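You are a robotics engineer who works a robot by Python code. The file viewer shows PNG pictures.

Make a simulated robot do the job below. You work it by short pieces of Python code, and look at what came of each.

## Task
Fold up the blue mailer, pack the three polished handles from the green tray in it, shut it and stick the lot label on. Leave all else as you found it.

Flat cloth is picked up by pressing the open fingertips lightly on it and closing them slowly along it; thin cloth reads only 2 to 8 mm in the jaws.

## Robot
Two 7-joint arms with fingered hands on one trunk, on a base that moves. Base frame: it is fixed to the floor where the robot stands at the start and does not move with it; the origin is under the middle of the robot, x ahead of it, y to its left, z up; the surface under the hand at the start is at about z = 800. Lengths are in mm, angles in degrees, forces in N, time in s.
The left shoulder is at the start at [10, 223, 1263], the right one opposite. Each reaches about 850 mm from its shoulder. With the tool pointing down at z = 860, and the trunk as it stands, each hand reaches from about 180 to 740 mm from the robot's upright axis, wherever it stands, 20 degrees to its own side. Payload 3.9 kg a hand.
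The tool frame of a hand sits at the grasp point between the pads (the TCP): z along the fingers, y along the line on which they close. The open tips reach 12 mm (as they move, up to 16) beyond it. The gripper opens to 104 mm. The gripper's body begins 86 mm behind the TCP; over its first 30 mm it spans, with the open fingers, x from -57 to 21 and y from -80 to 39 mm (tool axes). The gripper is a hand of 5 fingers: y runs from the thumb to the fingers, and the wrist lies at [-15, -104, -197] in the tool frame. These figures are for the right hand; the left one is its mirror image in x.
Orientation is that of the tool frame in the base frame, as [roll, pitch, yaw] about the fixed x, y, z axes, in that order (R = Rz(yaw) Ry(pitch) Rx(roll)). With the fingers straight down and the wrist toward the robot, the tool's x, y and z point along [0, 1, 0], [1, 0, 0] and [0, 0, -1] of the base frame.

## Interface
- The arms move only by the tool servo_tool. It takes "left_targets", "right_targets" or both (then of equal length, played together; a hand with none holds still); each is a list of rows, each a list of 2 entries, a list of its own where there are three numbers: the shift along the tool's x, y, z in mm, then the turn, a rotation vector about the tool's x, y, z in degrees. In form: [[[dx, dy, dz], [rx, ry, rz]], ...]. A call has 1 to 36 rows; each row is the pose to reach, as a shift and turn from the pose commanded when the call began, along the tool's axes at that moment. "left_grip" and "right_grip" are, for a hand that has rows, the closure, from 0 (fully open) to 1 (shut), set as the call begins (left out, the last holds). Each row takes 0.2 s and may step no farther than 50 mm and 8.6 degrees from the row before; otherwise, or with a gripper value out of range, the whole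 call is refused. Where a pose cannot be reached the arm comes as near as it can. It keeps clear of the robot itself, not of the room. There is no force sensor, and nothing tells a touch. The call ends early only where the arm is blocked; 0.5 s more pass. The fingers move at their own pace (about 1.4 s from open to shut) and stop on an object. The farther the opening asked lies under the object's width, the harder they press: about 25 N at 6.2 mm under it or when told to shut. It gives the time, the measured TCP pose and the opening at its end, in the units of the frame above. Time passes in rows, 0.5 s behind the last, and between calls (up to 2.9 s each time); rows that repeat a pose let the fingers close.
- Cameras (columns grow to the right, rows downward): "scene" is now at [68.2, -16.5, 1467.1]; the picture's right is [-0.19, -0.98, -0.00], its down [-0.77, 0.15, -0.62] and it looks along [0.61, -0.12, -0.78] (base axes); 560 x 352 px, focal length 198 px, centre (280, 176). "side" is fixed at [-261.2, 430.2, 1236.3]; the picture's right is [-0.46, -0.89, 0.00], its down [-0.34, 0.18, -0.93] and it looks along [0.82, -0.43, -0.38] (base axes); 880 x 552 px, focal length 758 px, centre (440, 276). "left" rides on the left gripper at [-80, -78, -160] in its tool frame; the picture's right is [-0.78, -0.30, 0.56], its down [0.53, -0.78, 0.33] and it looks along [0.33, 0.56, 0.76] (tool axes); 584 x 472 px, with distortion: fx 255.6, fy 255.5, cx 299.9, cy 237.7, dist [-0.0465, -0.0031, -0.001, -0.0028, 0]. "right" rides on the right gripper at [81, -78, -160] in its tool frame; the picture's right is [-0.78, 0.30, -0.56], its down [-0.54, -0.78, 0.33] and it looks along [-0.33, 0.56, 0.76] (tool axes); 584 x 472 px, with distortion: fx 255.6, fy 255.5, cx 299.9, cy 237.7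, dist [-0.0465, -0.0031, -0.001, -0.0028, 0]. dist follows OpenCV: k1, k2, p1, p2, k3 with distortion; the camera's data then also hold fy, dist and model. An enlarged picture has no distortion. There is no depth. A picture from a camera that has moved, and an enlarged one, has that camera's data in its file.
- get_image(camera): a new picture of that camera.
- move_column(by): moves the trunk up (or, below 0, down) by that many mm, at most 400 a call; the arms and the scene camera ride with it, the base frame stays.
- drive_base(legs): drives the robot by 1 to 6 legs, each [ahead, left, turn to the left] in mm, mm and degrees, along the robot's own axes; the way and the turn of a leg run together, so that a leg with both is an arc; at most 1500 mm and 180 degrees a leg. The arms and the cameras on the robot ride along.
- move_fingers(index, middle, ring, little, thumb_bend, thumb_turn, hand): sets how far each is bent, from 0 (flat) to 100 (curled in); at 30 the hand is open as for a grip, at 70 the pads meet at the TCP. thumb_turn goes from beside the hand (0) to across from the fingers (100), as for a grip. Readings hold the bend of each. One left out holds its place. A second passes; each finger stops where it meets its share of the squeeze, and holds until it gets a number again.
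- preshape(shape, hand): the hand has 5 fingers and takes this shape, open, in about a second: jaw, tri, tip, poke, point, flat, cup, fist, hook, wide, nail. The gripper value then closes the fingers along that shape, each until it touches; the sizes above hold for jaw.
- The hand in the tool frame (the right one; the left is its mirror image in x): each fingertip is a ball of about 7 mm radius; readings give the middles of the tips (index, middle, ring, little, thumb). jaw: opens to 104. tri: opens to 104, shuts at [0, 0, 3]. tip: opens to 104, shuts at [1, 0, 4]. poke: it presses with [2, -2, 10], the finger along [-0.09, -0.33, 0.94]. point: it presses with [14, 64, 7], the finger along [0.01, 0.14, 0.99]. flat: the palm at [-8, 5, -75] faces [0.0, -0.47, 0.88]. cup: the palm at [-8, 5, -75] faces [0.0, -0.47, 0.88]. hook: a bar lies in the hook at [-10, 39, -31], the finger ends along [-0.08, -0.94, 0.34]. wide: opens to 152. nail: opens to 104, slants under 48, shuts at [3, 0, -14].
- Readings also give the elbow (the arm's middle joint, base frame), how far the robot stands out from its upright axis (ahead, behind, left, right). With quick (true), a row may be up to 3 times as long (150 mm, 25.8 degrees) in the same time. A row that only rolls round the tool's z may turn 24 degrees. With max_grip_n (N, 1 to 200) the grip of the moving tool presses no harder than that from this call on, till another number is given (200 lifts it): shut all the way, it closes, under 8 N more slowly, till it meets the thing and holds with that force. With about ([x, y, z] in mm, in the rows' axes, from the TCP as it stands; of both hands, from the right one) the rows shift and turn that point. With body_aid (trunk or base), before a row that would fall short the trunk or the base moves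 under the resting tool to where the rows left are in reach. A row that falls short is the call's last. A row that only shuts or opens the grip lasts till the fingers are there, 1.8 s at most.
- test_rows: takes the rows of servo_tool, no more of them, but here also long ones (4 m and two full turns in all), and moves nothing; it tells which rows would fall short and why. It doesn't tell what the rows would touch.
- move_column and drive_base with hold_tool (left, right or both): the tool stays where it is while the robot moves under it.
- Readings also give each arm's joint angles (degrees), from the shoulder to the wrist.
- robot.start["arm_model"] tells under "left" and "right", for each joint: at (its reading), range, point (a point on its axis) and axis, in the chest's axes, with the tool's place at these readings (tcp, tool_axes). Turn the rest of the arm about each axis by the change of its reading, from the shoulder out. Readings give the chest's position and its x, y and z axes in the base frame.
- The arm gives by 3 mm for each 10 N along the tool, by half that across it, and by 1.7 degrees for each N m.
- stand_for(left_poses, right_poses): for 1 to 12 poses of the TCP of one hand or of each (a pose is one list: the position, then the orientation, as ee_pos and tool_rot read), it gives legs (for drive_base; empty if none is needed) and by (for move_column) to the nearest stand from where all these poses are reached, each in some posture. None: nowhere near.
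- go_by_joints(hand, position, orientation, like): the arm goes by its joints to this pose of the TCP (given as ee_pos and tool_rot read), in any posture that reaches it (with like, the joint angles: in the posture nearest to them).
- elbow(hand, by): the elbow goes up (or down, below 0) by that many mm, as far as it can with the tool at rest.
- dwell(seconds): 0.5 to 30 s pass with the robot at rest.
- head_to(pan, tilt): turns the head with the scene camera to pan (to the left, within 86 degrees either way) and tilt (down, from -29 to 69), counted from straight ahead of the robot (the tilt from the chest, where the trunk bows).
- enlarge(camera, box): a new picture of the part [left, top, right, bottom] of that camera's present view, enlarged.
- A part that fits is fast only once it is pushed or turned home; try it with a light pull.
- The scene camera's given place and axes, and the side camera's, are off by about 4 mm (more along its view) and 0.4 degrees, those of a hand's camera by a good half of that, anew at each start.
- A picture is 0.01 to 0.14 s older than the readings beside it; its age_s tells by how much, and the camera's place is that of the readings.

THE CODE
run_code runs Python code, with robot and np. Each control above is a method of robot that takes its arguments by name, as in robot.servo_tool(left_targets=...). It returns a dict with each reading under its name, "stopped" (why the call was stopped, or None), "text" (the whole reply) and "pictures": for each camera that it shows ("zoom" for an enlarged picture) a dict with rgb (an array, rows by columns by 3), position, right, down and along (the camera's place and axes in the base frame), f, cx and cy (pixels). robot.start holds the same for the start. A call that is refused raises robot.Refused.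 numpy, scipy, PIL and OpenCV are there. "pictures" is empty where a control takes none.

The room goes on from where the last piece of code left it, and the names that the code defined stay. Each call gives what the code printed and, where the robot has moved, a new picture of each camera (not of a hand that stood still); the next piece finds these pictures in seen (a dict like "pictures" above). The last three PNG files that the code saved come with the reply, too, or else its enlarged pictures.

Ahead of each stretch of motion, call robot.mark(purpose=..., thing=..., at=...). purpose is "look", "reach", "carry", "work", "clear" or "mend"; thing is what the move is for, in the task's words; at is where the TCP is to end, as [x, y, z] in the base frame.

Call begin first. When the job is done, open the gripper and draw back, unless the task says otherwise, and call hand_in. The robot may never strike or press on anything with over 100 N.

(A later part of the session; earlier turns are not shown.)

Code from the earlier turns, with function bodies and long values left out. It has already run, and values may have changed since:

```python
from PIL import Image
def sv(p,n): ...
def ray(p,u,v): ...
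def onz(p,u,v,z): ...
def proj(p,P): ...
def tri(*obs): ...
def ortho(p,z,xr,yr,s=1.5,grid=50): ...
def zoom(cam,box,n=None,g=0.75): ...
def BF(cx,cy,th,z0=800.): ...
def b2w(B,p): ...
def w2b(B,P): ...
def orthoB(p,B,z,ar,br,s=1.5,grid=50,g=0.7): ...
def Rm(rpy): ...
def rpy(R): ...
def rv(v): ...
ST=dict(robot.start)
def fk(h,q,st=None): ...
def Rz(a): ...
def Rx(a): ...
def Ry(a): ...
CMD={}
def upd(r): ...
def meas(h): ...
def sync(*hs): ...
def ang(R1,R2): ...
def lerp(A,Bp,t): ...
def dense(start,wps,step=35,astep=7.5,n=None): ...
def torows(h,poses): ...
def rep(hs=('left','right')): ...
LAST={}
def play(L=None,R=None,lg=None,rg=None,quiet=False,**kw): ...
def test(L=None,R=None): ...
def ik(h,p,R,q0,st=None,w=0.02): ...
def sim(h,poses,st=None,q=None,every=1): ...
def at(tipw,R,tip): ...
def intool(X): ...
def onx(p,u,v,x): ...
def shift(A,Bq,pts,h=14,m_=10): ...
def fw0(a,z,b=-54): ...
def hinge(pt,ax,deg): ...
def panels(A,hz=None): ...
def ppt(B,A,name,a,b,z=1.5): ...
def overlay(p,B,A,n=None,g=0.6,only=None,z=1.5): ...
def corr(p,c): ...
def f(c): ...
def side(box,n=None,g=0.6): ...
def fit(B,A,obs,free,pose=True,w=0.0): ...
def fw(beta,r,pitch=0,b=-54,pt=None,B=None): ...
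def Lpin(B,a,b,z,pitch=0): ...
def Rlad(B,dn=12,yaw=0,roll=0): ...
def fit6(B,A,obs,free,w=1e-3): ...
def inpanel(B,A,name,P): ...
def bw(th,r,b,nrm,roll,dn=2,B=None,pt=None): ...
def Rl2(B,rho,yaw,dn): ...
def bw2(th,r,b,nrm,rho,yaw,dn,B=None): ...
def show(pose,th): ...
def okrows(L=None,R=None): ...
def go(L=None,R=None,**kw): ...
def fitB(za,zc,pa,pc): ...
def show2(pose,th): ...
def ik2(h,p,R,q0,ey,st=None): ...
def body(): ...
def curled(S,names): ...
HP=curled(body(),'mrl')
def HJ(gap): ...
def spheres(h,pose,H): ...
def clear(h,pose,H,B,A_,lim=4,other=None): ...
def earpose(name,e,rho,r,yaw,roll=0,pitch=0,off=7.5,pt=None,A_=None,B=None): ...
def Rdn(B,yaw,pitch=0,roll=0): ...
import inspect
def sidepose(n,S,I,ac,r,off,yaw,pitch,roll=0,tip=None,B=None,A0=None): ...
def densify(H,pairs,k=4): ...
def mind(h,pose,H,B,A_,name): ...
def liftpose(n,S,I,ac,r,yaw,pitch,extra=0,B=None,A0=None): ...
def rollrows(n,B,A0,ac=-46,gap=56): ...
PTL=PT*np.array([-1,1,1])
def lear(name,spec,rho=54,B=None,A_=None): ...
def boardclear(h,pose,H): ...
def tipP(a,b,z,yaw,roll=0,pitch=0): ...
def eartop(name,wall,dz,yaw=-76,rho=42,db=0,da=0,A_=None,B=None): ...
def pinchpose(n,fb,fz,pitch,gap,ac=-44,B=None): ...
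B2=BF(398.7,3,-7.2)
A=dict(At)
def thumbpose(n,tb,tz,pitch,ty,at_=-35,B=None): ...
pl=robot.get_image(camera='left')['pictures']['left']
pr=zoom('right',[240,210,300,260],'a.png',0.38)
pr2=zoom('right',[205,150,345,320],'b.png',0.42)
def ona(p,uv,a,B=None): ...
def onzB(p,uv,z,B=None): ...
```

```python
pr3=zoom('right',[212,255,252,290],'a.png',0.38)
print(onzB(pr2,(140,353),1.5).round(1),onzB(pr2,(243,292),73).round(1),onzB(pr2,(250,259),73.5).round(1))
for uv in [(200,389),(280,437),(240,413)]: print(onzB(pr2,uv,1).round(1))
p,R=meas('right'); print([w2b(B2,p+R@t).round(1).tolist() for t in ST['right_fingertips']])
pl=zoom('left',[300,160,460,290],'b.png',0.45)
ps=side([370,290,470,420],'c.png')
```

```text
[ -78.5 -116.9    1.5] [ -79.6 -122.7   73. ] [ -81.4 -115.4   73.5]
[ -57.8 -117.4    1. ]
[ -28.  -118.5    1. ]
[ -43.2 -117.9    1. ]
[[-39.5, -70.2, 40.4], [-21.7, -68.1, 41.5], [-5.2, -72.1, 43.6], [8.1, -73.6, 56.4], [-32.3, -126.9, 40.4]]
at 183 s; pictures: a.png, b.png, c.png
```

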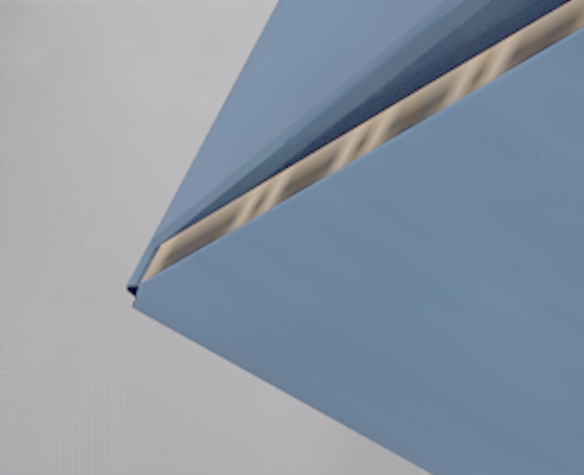

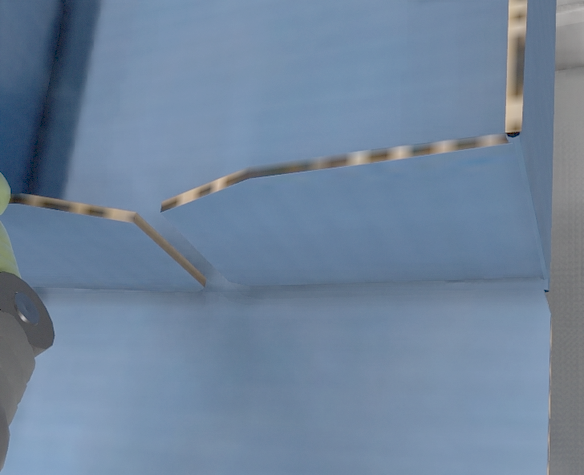

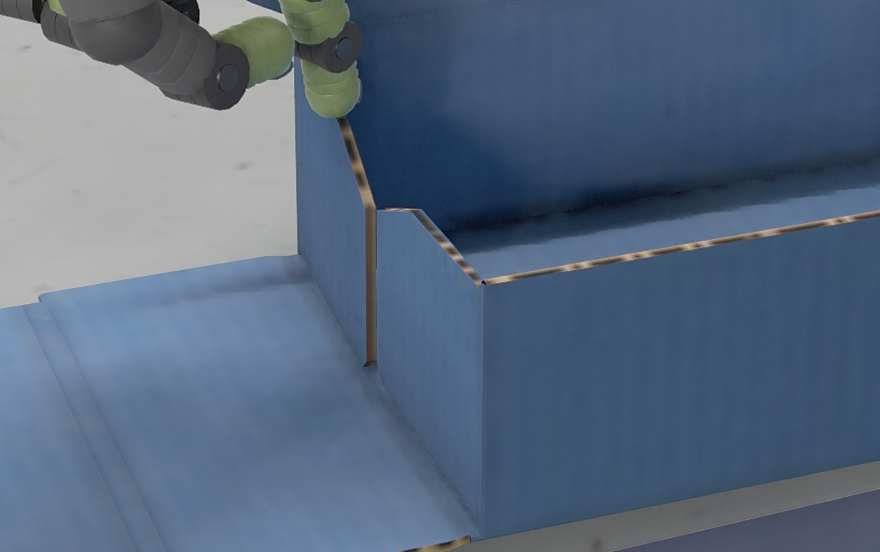

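```python
robot.mark(purpose='mend',thing='right inner wall of the blue mailer',at=b2w(B2,[-35,-106,48]).tolist())
r=upd(robot.move_fingers(index=45,middle=45,ring=46,little=42,thumb_bend=60,thumb_turn=100,hand='right')); rep(['right'])
R7=[thumbpose('r',128,40,2,-19),thumbpose('r',128,50,5,-19),thumbpose('r',127,58,7,-19),thumbpose('r',124.5,60,7,-19),thumbpose('r',122.5,60,6,-19)]
r=go(R=R7); rep(['left'])
p,R=meas('right'); print([w2b(B2,p+R@t).round(1).tolist() for t in ST['right_fingertips']])
pr=zoom('right',[200,170,340,310],'a.png',0.42)
pl=zoom('left',[290,0,470,130],'b.png',0.45)
pz=zoom('scene',[225,190,335,257],'c.png',0.55)
```

```text
right pos [ 351.4 -100.9  837.6] rpy [178.6   0.6 172.8] err [1.8 5.3 6.3] aerr 1.5 gap 45.5 
   q [2.0, 30.1, -14.9, 112.0, 62.7, -82.3, -57.3] elbow [75.3, -323.4, 976.5] 
   bend [48.0, 48.0, 46.0, 43.0, 59.0, 100.0] tips [[6.0, 37.1, 2.9], [-11.6, 36.0, 2.6], [-29.3, 39.8, 0.6], [-41.3, 44.6, -13.4], [0.2, -24.3, 4.4]]
right pos [350.2 -95.  863.9] rpy [173.9   0.2 172.9] err [-0.8  0.6 -0.4] aerr 0.2 gap 44.6 
   q [1.9, 30.5, -12.3, 114.3, 68.1, -82.9, -56.8] elbow [75.5, -325.8, 978.4] 
   bend [47.0, 48.0, 46.0, 43.0, 58.0, 100.0] tips [[5.3, 36.7, 2.8], [-11.6, 36.0, 2.6], [-29.3, 39.8, 0.6], [-42.9, 44.2, -12.6], [1.5, -21.8, 3.0]]
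left pos [432.1 176.7 870.2] rpy [179.1   0.   26.8] err [-0.1 -0.1  3.2] aerr 0.9 gap 96.0 
   q [83.0, 47.1, -119.0, 108.1, 66.8, -21.9, 8.6] elbow [278.0, 509.6, 1224.3] 
   bend [28.0, 100.0, 100.0, 100.0, 99.0, 87.0] tips [[-13.8, 63.1, -0.7], [10.1, -6.2, -58.3], [24.7, -9.7, -63.1], [36.3, -9.5, -66.7], [-17.7, 30.9, -27.0]]
[[-41.2, -66.5, 65.0], [-24.3, -67.2, 65.2], [-6.6, -63.6, 67.6], [6.9, -60.6, 81.3], [-37.3, -124.7, 58.6]]
at 186 s; pictures: scene, right, left, side, a.png, b.png, c.png
```

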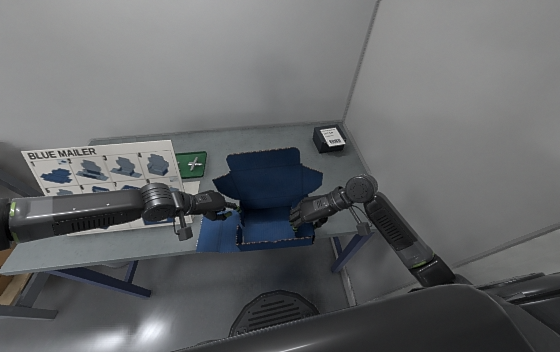

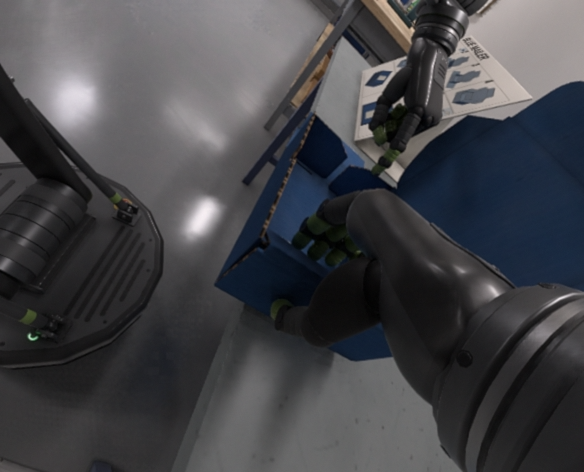

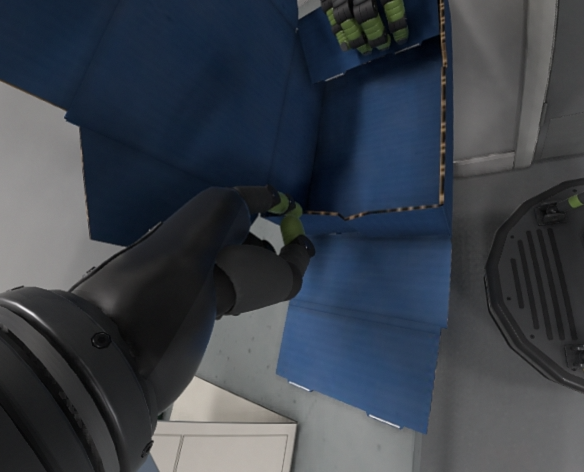

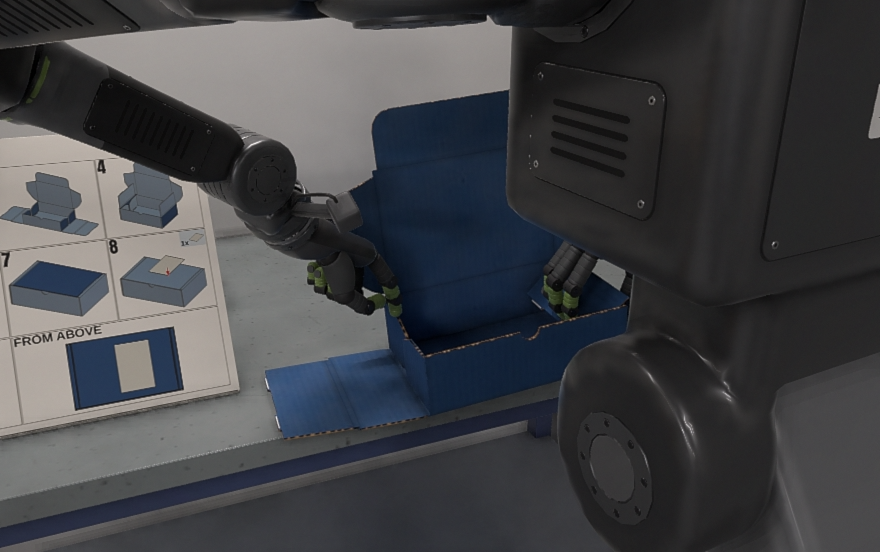

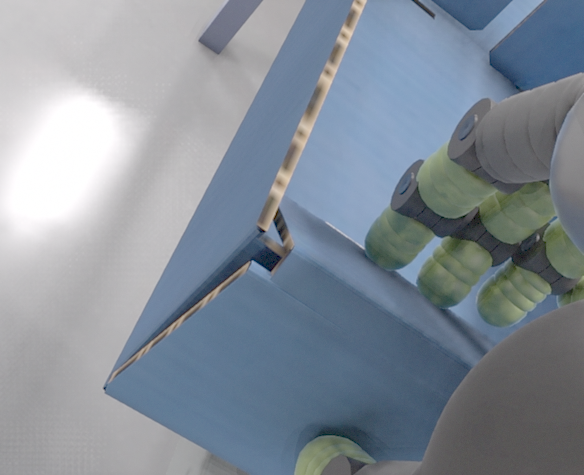

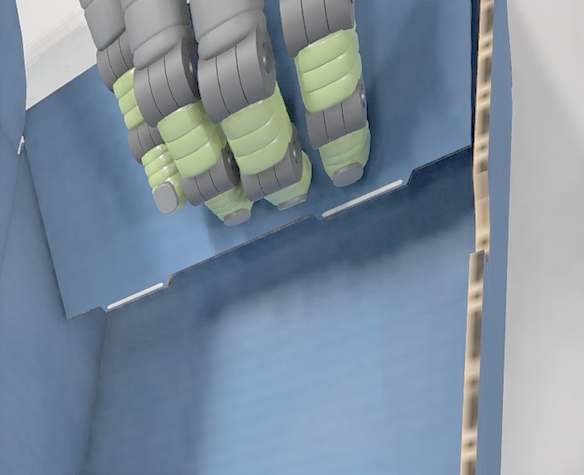

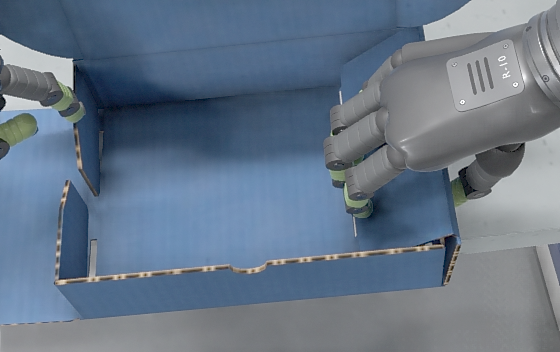

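```python
ps2=side([250,230,640,460],'b.png')
pr=zoom('right',[240,205,300,255],'a.png',0.38)
pr2=zoom('right',[205,150,345,320],'c.png',0.42)
```

```text
at 186 s; pictures: b.png, a.png, c.png
```

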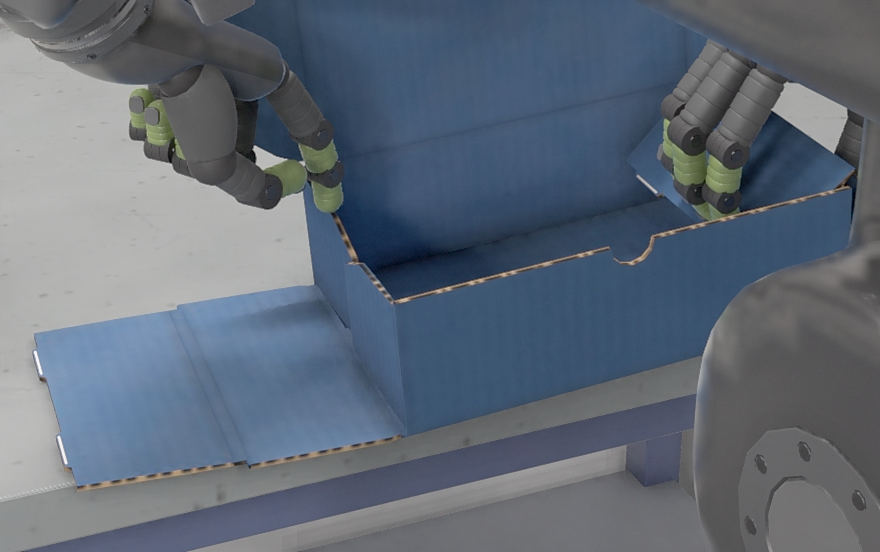

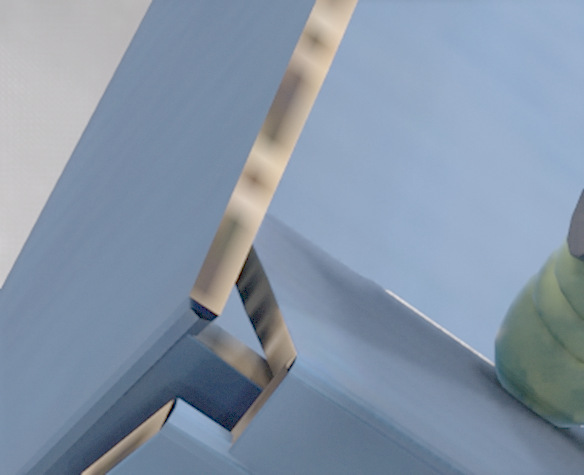

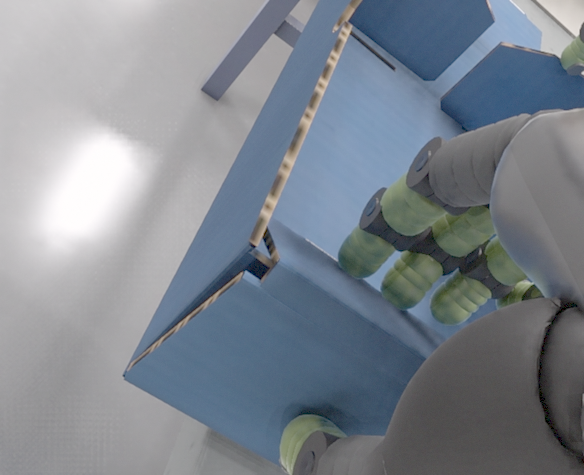

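```python
obs=[(ps2,'F',(-148,114.5,1.5),np.array([397,301.])),(ps2,'Sl',(-77.5,118,1.5),np.array([402,436.])),(ps2,'Sl',(77.5,118,1.5),np.array([312,285.])),(ps2,'F',(-148,10,1.5),np.array([610,248.])),(ps2,'F',(-148,-10,1.5),np.array([652,237.])),
(pz,'F',(-148,114.5,1.5),np.array([56,282.])),(pz,'F',(-148,-114.5,1.5),np.array([443,246.])),(pz,'Sr',(-77.5,-118,0),np.array([446,286.])),(pz,'B',(148,114.5,1.5),np.array([75,60.])),
(pr2,'Sr',(-77.5,-118,0),np.array([125,377.])),(pr2,'F',(-148,-114.5,1.5),np.array([254,243.])),(pr2,'Sr',(-77.5,-189,0),np.array([243,275.])),(pr2,'Ir',(-71,-264.5,0),np.array([272,221.]))]
Bq,Aq=fit6(B2,dict(A,Ir=135,Dr=-27),obs,['F','B','Sr','Ir'])
print(w2b(B2,b2w(Bq,[-35,-118,0])).round(1),w2b(B2,b2w(Bq,[-35,118,0])).round(1))
```

```text
B [3.976e+02 5.000e-01 8.125e+02] -8.31 pitch/roll [-0.3 -5.9] {'F': 87.6, 'B': 93.4, 'eBr': 94.0, 'lid': 0.0, 'flr': 11.0, 'eFr': 92.0, 'Sr': 86.5, 'Ir': 136.4, 'Dr': -27.0, 'eBl': 88.2, 'eFl': 91.4} res mm [-2.1, 0.3, -1.2, 0.0, -1.5, -0.1, -0.7, -1.2, -1.8, -0.9, -0.1, 0.6, 0.8, 1.8, 2.6, -0.2, 0.3, 0.0, -0.7, 3.5, 0.4, -0.6, 1.6, 1.5, -3.1, -2.3]
[ -38.1 -119.3   24.5] [-33.4 115.4   0.2]
at 186 s; pictures: none, as the robot has not moved
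```

```python
p0,R0=CMD['right']
R8=[(p0+[0,0,-dz],R0) for dz in(9,17,23,26)]
robot.mark(purpose='work',thing='right inner wall of the blue mailer, tabs into slots',at=R8[-1][0].tolist())
r=go(R=R8); rep(['left'])
pr=zoom('right',[240,205,300,255],'a.png',0.38)
pr2=zoom('right',[205,150,345,320],'c.png',0.42)
pz=zoom('scene',[225,190,335,257],'b.png',0.55)
```

```text
right pos [351.9 -96.  839.7] rpy [173.6   0.4 173. ] err [ 0.9 -0.4  1.4] aerr 0.6 gap 51.3 
   q [0.7, 29.9, -13.2, 110.9, 67.4, -80.1, -60.5] elbow [71.9, -323.4, 977.2] 
   bend [41.0, 40.0, 46.0, 43.0, 59.0, 100.0] tips [[5.9, 45.0, 2.6], [-11.1, 44.4, 4.9], [-29.3, 39.8, 0.6], [-42.9, 44.2, -12.6], [0.1, -20.6, 1.5]]
left pos [432.5 177.3 870.8] rpy [1.793e+02 1.000e-01 2.690e+01] err [0.3 0.5 3.8] aerr 0.7 gap 96.0 
   q [83.0, 47.0, -118.9, 108.1, 66.7, -22.0, 8.9] elbow [279.7, 508.4, 1226.1] 
   bend [29.0, 100.0, 100.0, 100.0, 99.0, 87.0] tips [[-12.9, 62.8, 0.9], [10.1, -6.2, -58.3], [24.7, -9.7, -63.1], [36.3, -9.5, -66.7], [-17.7, 30.9, -27.0]]
at 187 s; pictures: scene, right, side, a.png, c.png, b.png
```

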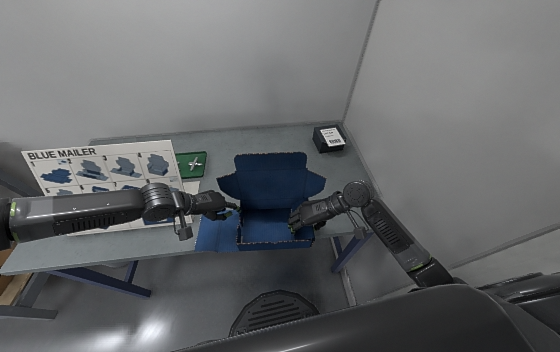

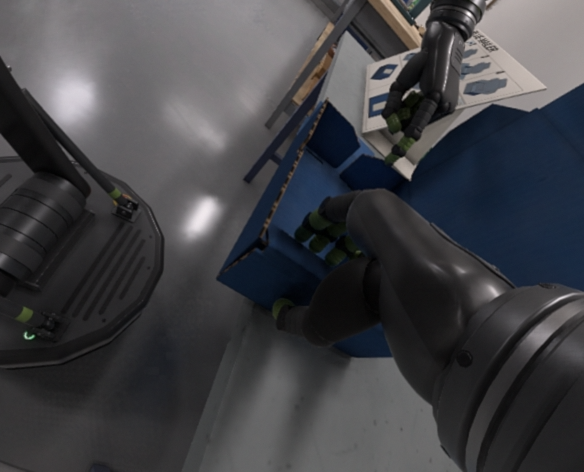

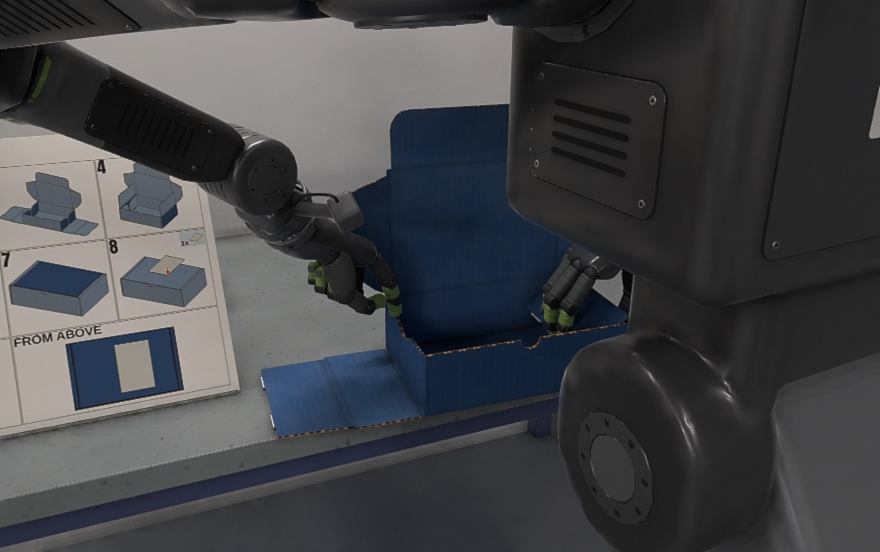

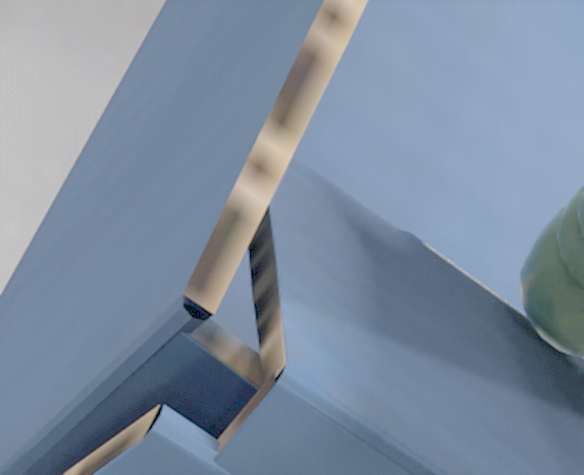

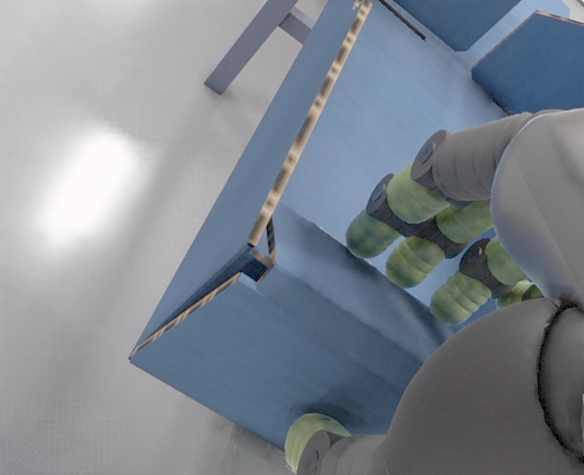

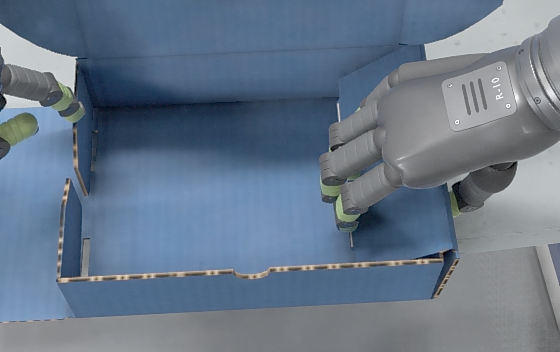

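```python
B2=BF(398.5,7,-8.0)
othR=('right',meas('right'),HJ(56))
hold=tipP(-12,-4,1.5,-70,0,-8)
Lh=dense(CMD['left'],[tipP(34,110,90,-57),tipP(18,70,92,-62,0,-3),tipP(-5,15,62,-68,0,-7),tipP(-12,-4,24,-70,0,-8)],34,8)+[tipP(-12,-4,11,-70,0,-8),tipP(-12,-4,5,-70,0,-8),hold]
for p in Lh: print(w2b(B2,p[0]+p[1]@PTL).round(0),clear('left',p,HP,B2,dict(A,B=92,Ir=135,Sr=87),6,othR))
sim('left',Lh,every=4)
robot.mark(purpose='mend',thing='floor of the blue mailer, hold it down',at=hold[0].tolist())
r=go(L=Lh); rep(['right'])
pr=zoom('right',[240,205,300,255],'a.png',0.38)
ps2=side([250,230,640,460],'c.png')
pz=zoom('scene',[190,185,335,262],'b.png',0.55)
```

```text
[ 30. 100.  91.] [(0, 'lM', 'fll'), (2, 'lp', 'fll'), (3, 'pa0', 'fll'), (4, 'lP', 'fll')]
[17. 67. 90.] []
[ 4. 37. 74.] []
[-6. 11. 54.] []
[-12.  -4.  24.] []
[-12.  -4.  11.] [(0, 'iT', 'base'), (4, 'iT', 'table')]
[-12.  -4.   5.] [(-6, 'iT', 'base'), (-2, 'iT', 'table')]
[-12.  -4.   2.] [(-8, 'iT', 'base'), (-6, 'iT', 'table')]
0 tcp [430. 165. 891.] q [  87.   45. -119.  109.   73.  -25.    4.] e 0.0 0.0 elb [ 287.  501. 1240.] wr [ 402.  264. 1090.]
4 tcp [387.  69. 833.] q [  80.   24. -119.  102.   66.  -31.   11.] e 0.0 0.0 elb [ 342.  402. 1199.] wr [ 386.  146. 1043.]
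7 tcp [387.  69. 810.] q [  77.   23. -120.   99.   64.  -30.   11.] e 0.0 0.0 elb [ 341.  397. 1185.] wr [ 386.  146. 1020.]
left pos [385.5  69.5 817.2] rpy [-173.4   -0.2   12. ] err [-1.3  0.9  6.9] aerr 1.4 gap 96.0 
   q [77.3, 25.0, -119.0, 100.8, 62.6, -29.4, 11.6] elbow [340.0, 406.8, 1183.0] 
   bend [30.0, 100.0, 100.0, 100.0, 99.0, 87.0] tips [[-13.4, 61.0, 1.1], [10.1, -6.2, -58.3], [24.7, -9.7, -63.1], [36.3, -9.5, -66.7], [-17.7, 30.9, -27.0]]
right pos [351.3 -94.2 840.8] rpy [173.6   0.4 172.9] err [0.3 1.4 2.5] aerr 0.6 gap 48.1 
   q [0.9, 29.9, -13.1, 111.2, 67.4, -80.3, -60.1] elbow [65.5, -322.7, 975.3] 
   bend [45.0, 45.0, 47.0, 43.0, 51.0, 100.0] tips [[5.5, 41.2, 2.4], [-11.0, 40.5, 2.7], [-28.0, 38.0, 0.5], [-42.9, 44.2, -12.6], [-0.6, -21.6, 3.0]]
at 189 s; pictures: scene, right, left, side, a.png, c.png, b.png
```

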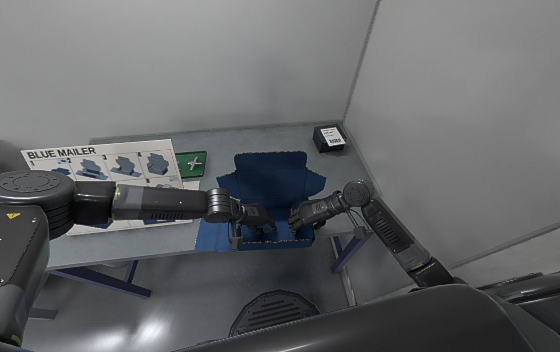

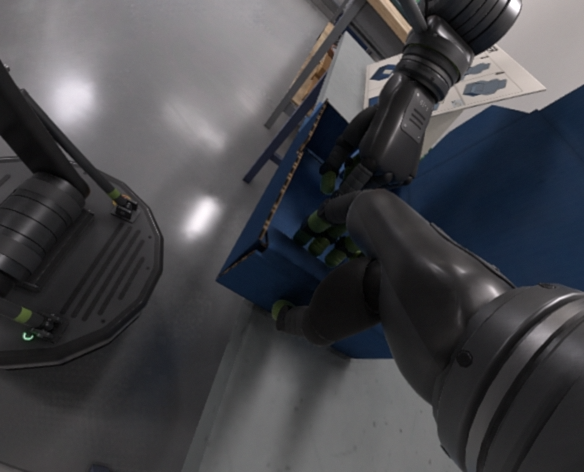

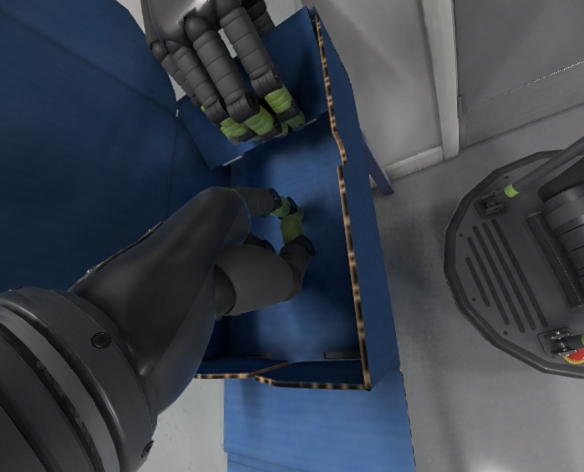

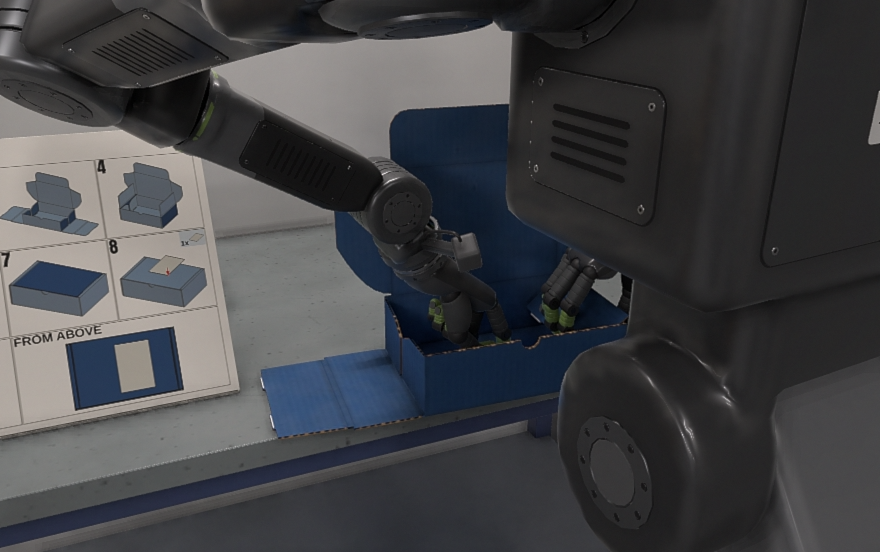

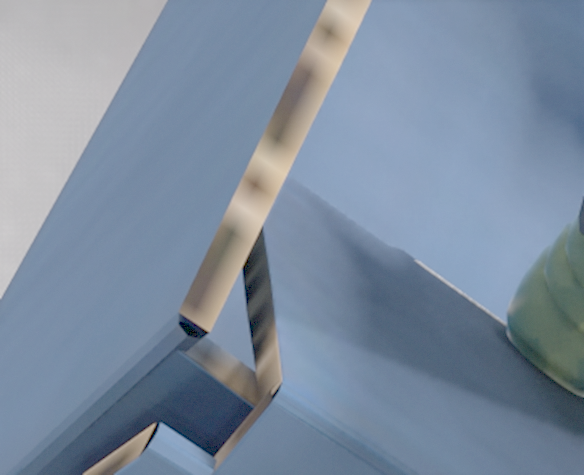

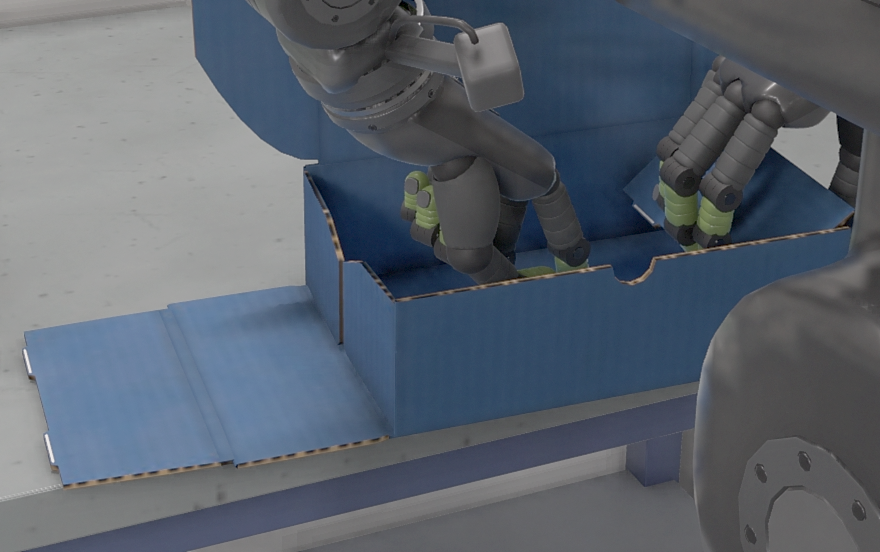

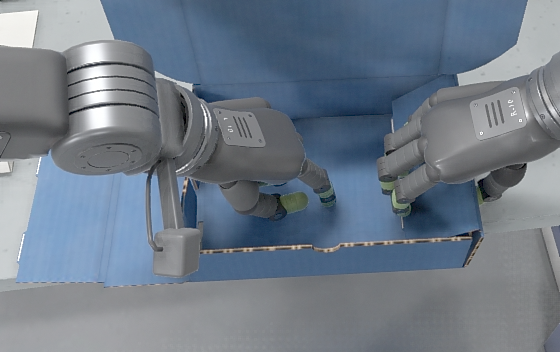

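```python
pr2=zoom('right',[205,150,345,320],'c.png',0.42)
obs=[(ps2,'F',(-148,114.5,1.5),np.array([396,299.])),(ps2,'Sl',(-77.5,118,1.5),np.array([389,438.])),(ps2,'Sl',(77.5,118,1.5),np.array([305,287.])),(ps2,'F',(-148,10,1.5),np.array([612,267.])),(ps2,'F',(-148,-10,1.5),np.array([655,259.])),(ps2,'Il',(-71,264.5,1.5),np.array([64,485.])),(ps2,'Il',(71,264.5,1.5),np.array([24,333.])),(ps2,'Sl',(-77.5,189,1.5),np.array([236,464.])),(ps2,'B',(148,114.5,1.5),np.array([305,167.])),
(pz,'F',(-148,-114.5,1.5),np.array([471,236.])),(pz,'Sr',(-77.5,-118,0),np.array([466,267.])),(pz,'Il',(-71,264.5,1.5),np.array([18,281.]))]
Bq,Aq=fit(B2,dict(A,Ir=135,Dr=-27),obs,['F','B'])
overlay(pr2,Bq,dict(Aq,Sr=87),'c.png',g=0.42,only=['Sr','Tr','Ir','F','eFr'],z=0)
p,R=meas('right'); print([w2b(Bq,p+R@t).round(1).tolist() for t in ST['right_fingertips']])
print(onzB(pr2,(130,360),1.5,Bq).round(1))
for nm,uv in dict(Fo=(180,318),eo0=(187,352),eo1=(252,405),So=(146,448),Si=(157,423),T0o=(214,465),T1o=(281,390)).items(): print(nm,onzB(pr,uv,73,Bq).round(1))
```

```text
B [399.5   4.7] -8.51 {'F': 87.9, 'B': 94.2, 'eBr': 94.0, 'lid': 0.0, 'flr': 11.0, 'eFr': 92.0, 'Sr': 86.0, 'Ir': 135.0, 'Dr': -27.0, 'eBl': 88.2, 'eFl': 91.4} res mm [-0.3, -0.4, -0.6, -0.8, -2.6, -0.5, -0.4, -1.7, -2.1, -1.0, -0.3, 1.5, 0.4, 1.3, 0.0, 0.2, 0.3, -0.2, 1.6, 2.3, 2.3, 0.1, 0.9, -0.3]
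[[-39.6, -63.9, 43.0], [-23.1, -64.2, 42.7], [-6.0, -66.5, 44.7], [8.7, -61.4, 58.5], [-31.9, -126.1, 35.4]]
[ -80.4 -115.3    1.5]
Fo [ -83.1 -114.3   73. ]
eo0 [ -81.8 -116.1   73. ]
eo1 [ -76.7 -116.7   73. ]
So [ -81.5 -123.6   73. ]
Si [ -81.5 -121.7   73. ]
T0o [ -77.3 -121.9   73. ]
T1o [ -75.4 -114.5   73. ]
at 189 s; pictures: c.png
```

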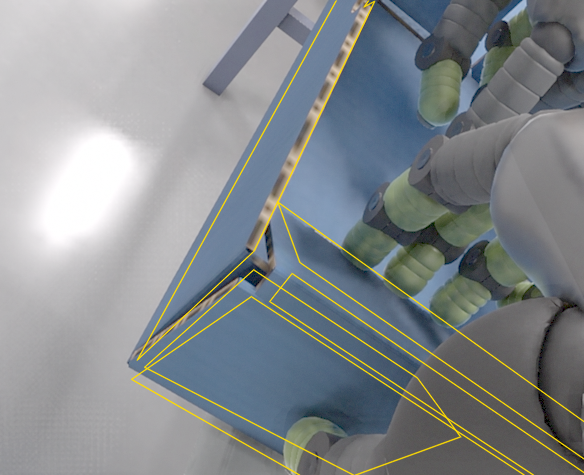

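```python
B2=Bq; A.update(F=88,B=92)
R9=[thumbpose('r',127.5,42,6,-21,-33),thumbpose('r',129,52,7,-21,-33),thumbpose('r',129,61,8,-21,-33),thumbpose('r',125,62,8,-21,-33),thumbpose('r',120.5,62,8,-21,-33)]
robot.mark(purpose='mend',thing='right side wall of the blue mailer',at=R9[-1][0].tolist())
r=go(R=R9); rep(['left'])
p,R=meas('right'); print([w2b(B2,p+R@t).round(1).tolist() for t in ST['right_fingertips']])
pr=zoom('right',[225,220,285,270],'a.png',0.38)
pr2=zoom('right',[190,160,330,330],'c.png',0.42)
pz=zoom('scene',[190,185,335,262],'b.png',0.55)
```

```text
right pos [351.1 -91.7 865.8] rpy [1.722e+02 1.000e-01 1.714e+02] err [-1.  -2.4 -1.4] aerr 0.2 gap 51.8 
   q [0.9, 29.6, -11.0, 114.4, 68.4, -82.1, -56.6] elbow [67.2, -320.9, 977.1] 
   bend [45.0, 47.0, 47.0, 43.0, 58.0, 100.0] tips [[6.0, 39.9, 2.5], [-10.1, 37.6, 2.9], [-28.0, 38.0, 0.5], [-42.9, 44.2, -12.6], [-2.0, -25.5, 4.1]]
left pos [385.6  69.3 816.7] rpy [-1.733e+02 -1.000e-01  1.200e+01] err [-1.2  0.7  6.4] aerr 1.3 gap 96.0 
   q [77.0, 25.0, -119.2, 100.4, 62.7, -29.1, 11.2] elbow [340.0, 405.4, 1184.7] 
   bend [30.0, 100.0, 100.0, 100.0, 99.0, 87.0] tips [[-14.2, 62.4, 0.0], [10.1, -6.2, -58.3], [24.7, -9.7, -63.1], [36.3, -9.5, -66.7], [-17.7, 30.9, -27.0]]
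[[-39.6, -62.7, 68.7], [-23.5, -64.9, 68.0], [-5.6, -64.9, 70.5], [9.3, -60.5, 84.4], [-31.6, -127.3, 58.3]]
at 191 s; pictures: scene, right, side, a.png, c.png, b.png
```

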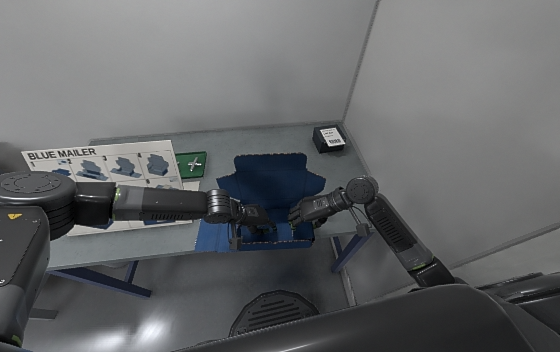

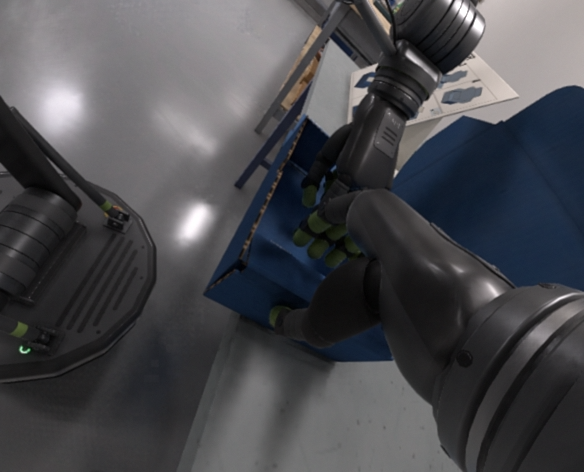

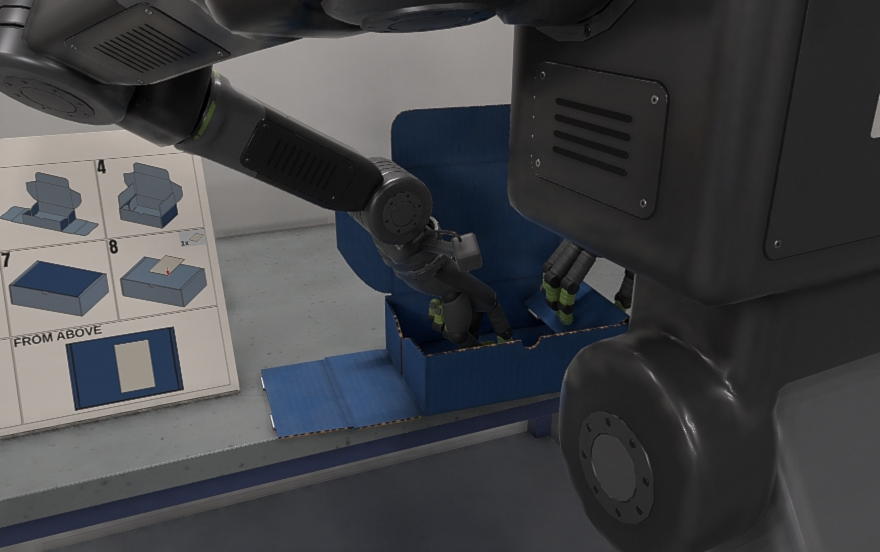

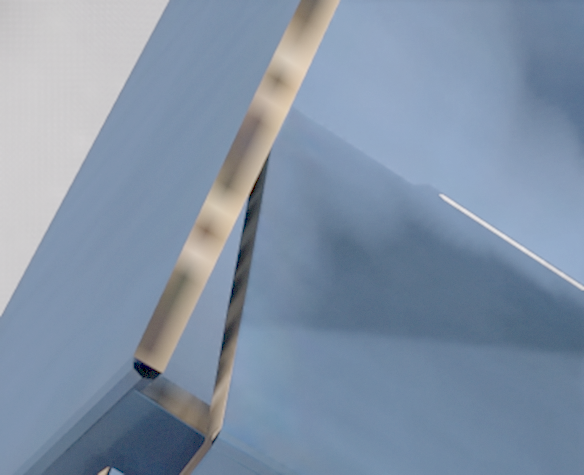

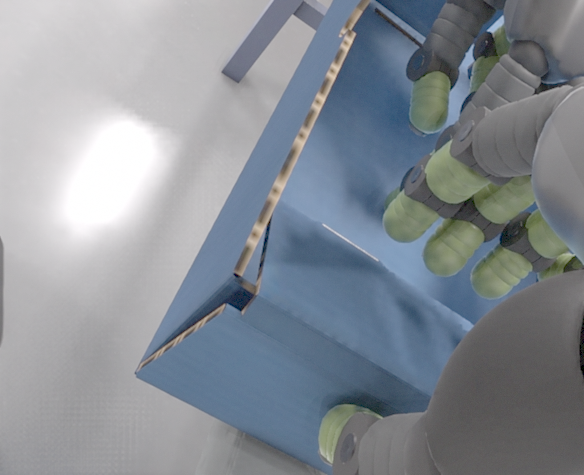

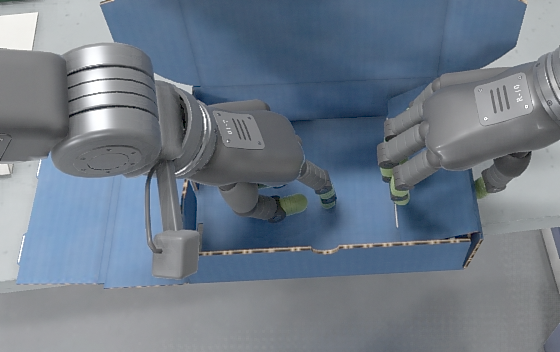

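```python
pl=zoom('left',[145,65,225,145],'a.png',0.35)
pz=zoom('scene',[280,180,330,220],'b.png',0.4)
ps=side([510,245,600,325],'c.png',0.45)
```

```text
at 191 s; pictures: a.png, b.png, c.png
```

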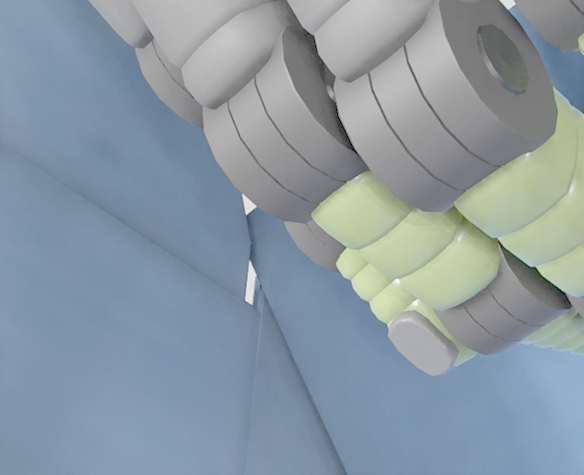

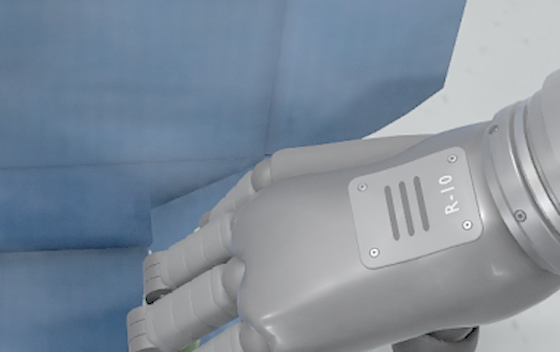

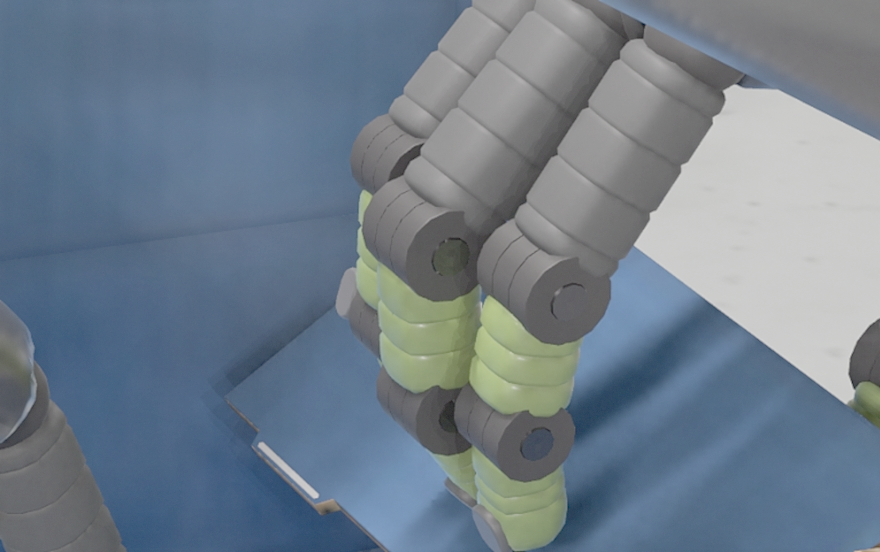

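```python
pz=zoom('scene',[200,135,350,230],'a.png',0.5)
ps=side([310,80,560,320],'b.png')
pr=zoom('right',[370,50,584,400],'c.png',0.45)
```

```text
at 191 s; pictures: a.png, b.png, c.png
```

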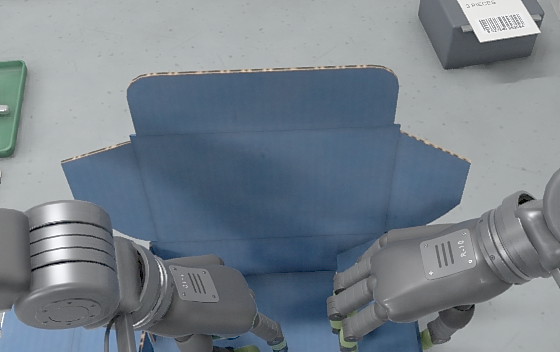

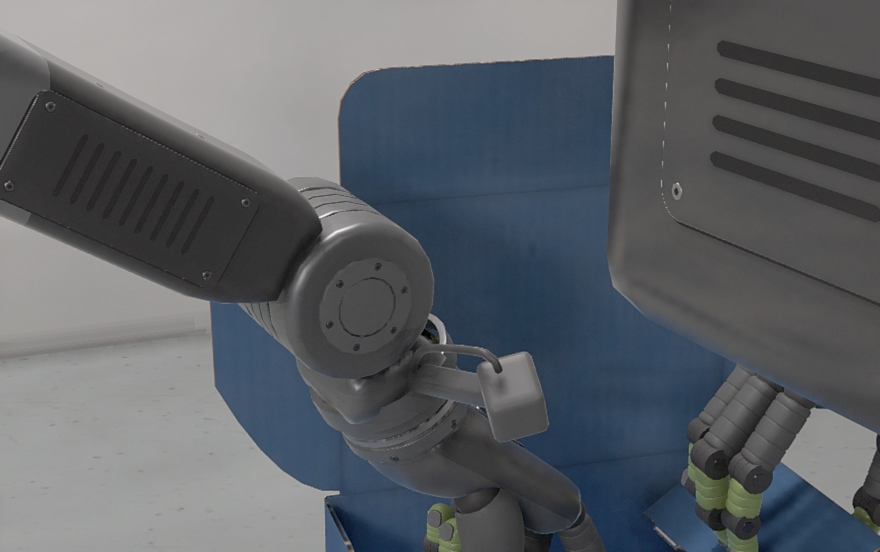

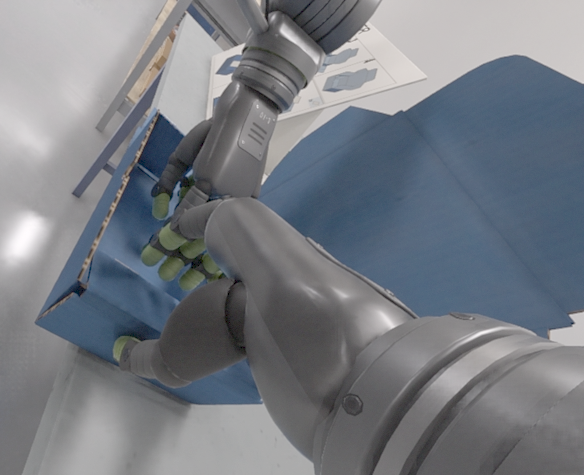

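```python
obs=[(pz,'lid',(297,107,1.5),np.array([130,136.])),(pz,'lid',(297,-107,1.5),np.array([400,124.])),(pz,'fll',(269,168.5,1.5),np.array([62,162.])),(pz,'flr',(269,-168.5,1.5),np.array([470,163.])),(pz,'flr',(213,-168.5,1.5),np.array([460,201.])),(pz,'tuck',(362,82,1.5),np.array([150,73.])),(pz,'tuck',(362,-82,1.5),np.array([375,66.])),
(ps,'B',(148,114.5,1.5),np.array([326,498.])),(ps,'fll',(213,168.5,1.5),np.array([216,385.])),(ps,'tuck',(362,82,1.5),np.array([381,68.])),(ps,'lid',(148,107,1.5),np.array([341,494.])),(ps,'Ir',(71,-264.5,0),np.array([646,512.]))]
Bq,Aq=fit(B2,dict(A,Sr=86,Ir=125,Dr=-22),obs,['B','lid','tuck','fll','flr','Ir'],pose=False)
overlay(pz,Bq,Aq,'a.png',g=0.5); overlay(ps,Bq,Aq,'b.png')
for b,a_ in((-107,150),(-118,152.6),(-124,154),(-139,165),(-168,213),(-168,269),(-140,240)): print(b,w2b(B2,ppt(B2,Aq,'flr',a_,b,2.3)).round(1))
```

```text
B [399.5   4.7] -8.51 {'F': 88.0, 'B': 91.8, 'eBr': 94.0, 'lid': -3.6, 'flr': 16.8, 'eFr': 92.0, 'Sr': 86.0, 'Ir': 132.0, 'Dr': -22.0, 'eBl': 88.2, 'eFl': 91.4, 'tuck': 0.4, 'fll': 1.6} res mm [2.2, -1.1, 1.3, 0.8, 0.6, -0.1, 2.6, -1.1, 1.5, 1.5, 1.3, 0.7, 1.5, 0.3, -0.8, -1.2, -1.1, 1.5, -2.7, 0.3, -1.2, -0.1, -2.2, 1.5]
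-107 [  74.2 -107.    75.7]
-118 [  71.1 -117.5   78.4]
-124 [  69.4 -123.2   79.8]
-139 [  65.4 -137.6   90.9]
-168 [  58.5 -165.4  139.2]
-168 [  60.3 -165.4  195.2]
-140 [  67.4 -138.6  165.9]
at 191 s; pictures: a.png, b.png
```

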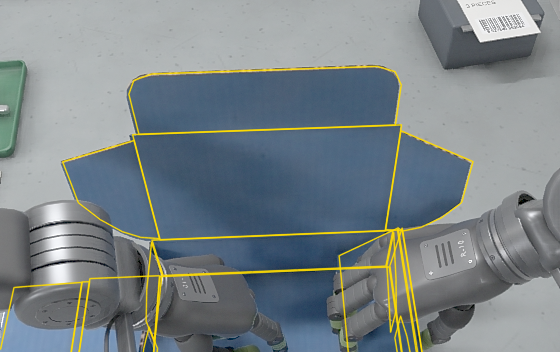

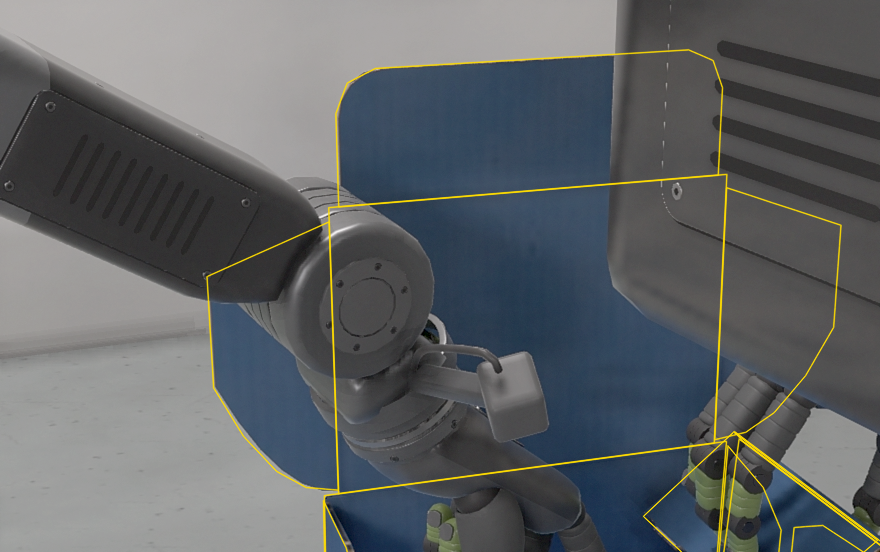

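```python
A=dict(Aq)
def RP(a,b,z,yaw=90,pitch=8): return (b2w(B2,[a,b,z]),Rdn(B2,yaw,pitch))
print(w2b(B2,CMD['right'][0]))
oth=('left',meas('left'),HP)
R10=[RP(-32,-110,72),RP(-16,-116,77,91),RP(0,-118,78,92),RP(8,-118,78,93),RP(15,-118,78,93),RP(21,-118,78,94),RP(21,-118,78,94),RP(0,-117,76,92),RP(-20,-114,72,90),RP(-30,-110,68)]
for p in R10: print(w2b(B2,p[0]).round(0),clear('right',p,HJ(50),B2,A,4,oth))
print(clear('right',R10[5],HJ(50),B2,dict(A,flr=-8),4,oth))
sim('right',R10,every=3)
```

```text
[ -33.         -100.02446869   67.20025168]
[ -32. -110.   72.] []
[ -16. -116.   77.] []
[  -0. -118.   78.] [(1, 'pc0', 'flr')]
[   8. -118.   78.] [(-8, 'pc0', 'flr'), (-3, 'pb0', 'flr')]
[  15. -118.   78.] [(-13, 'pc0', 'flr'), (-10, 'pb0', 'flr'), (0, 'pa0', 'flr')]
[  21. -118.   78.] [(-16, 'pc0', 'flr'), (-15, 'pb0', 'flr'), (-6, 'pa0', 'flr'), (0, 'pa0', 'lid'), (0, 'pc1', 'flr'), (1, 'lM', 'flr')]
[  21. -118.   78.] [(-16, 'pc0', 'flr'), (-15, 'pb0', 'flr'), (-6, 'pa0', 'flr'), (0, 'pa0', 'lid'), (0, 'pc1', 'flr'), (1, 'lM', 'flr')]
[   0. -117.   76.] [(1, 'pc0', 'flr')]
[ -20. -114.   72.] []
[ -30. -110.   68.] []
[(-1, 'pa0', 'flr'), (0, 'pa0', 'lid'), (0, 'pb0', 'flr'), (1, 'lM', 'flr'), (1, 'lM', 'lid'), (4, 'lp', 'lid')]
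0 tcp [352. -99. 872.] q [  1.  30. -10. 114.  70. -83. -57.] e 0.0 0.0 elb [  69. -327.  979.] wr [ 347. -231. 1053.]
3 tcp [ 390. -113.  878.] q [ 10.  30. -11. 106.  73. -86. -61.] e 0.0 0.0 elb [ 110. -326.  985.] wr [ 392. -245. 1059.]
6 tcp [ 403. -115.  878.] q [ 12.  30. -12. 102.  74. -87. -63.] e 0.0 0.0 elb [ 123. -324.  987.] wr [ 408. -247. 1059.]
9 tcp [ 354. -100.  868.] q [  2.  30. -10. 113.  70. -83. -57.] e 0.0 0.0 elb [  70. -325.  978.] wr [ 349. -231. 1049.]
at 191 s; pictures: none, as the robot has not moved
```

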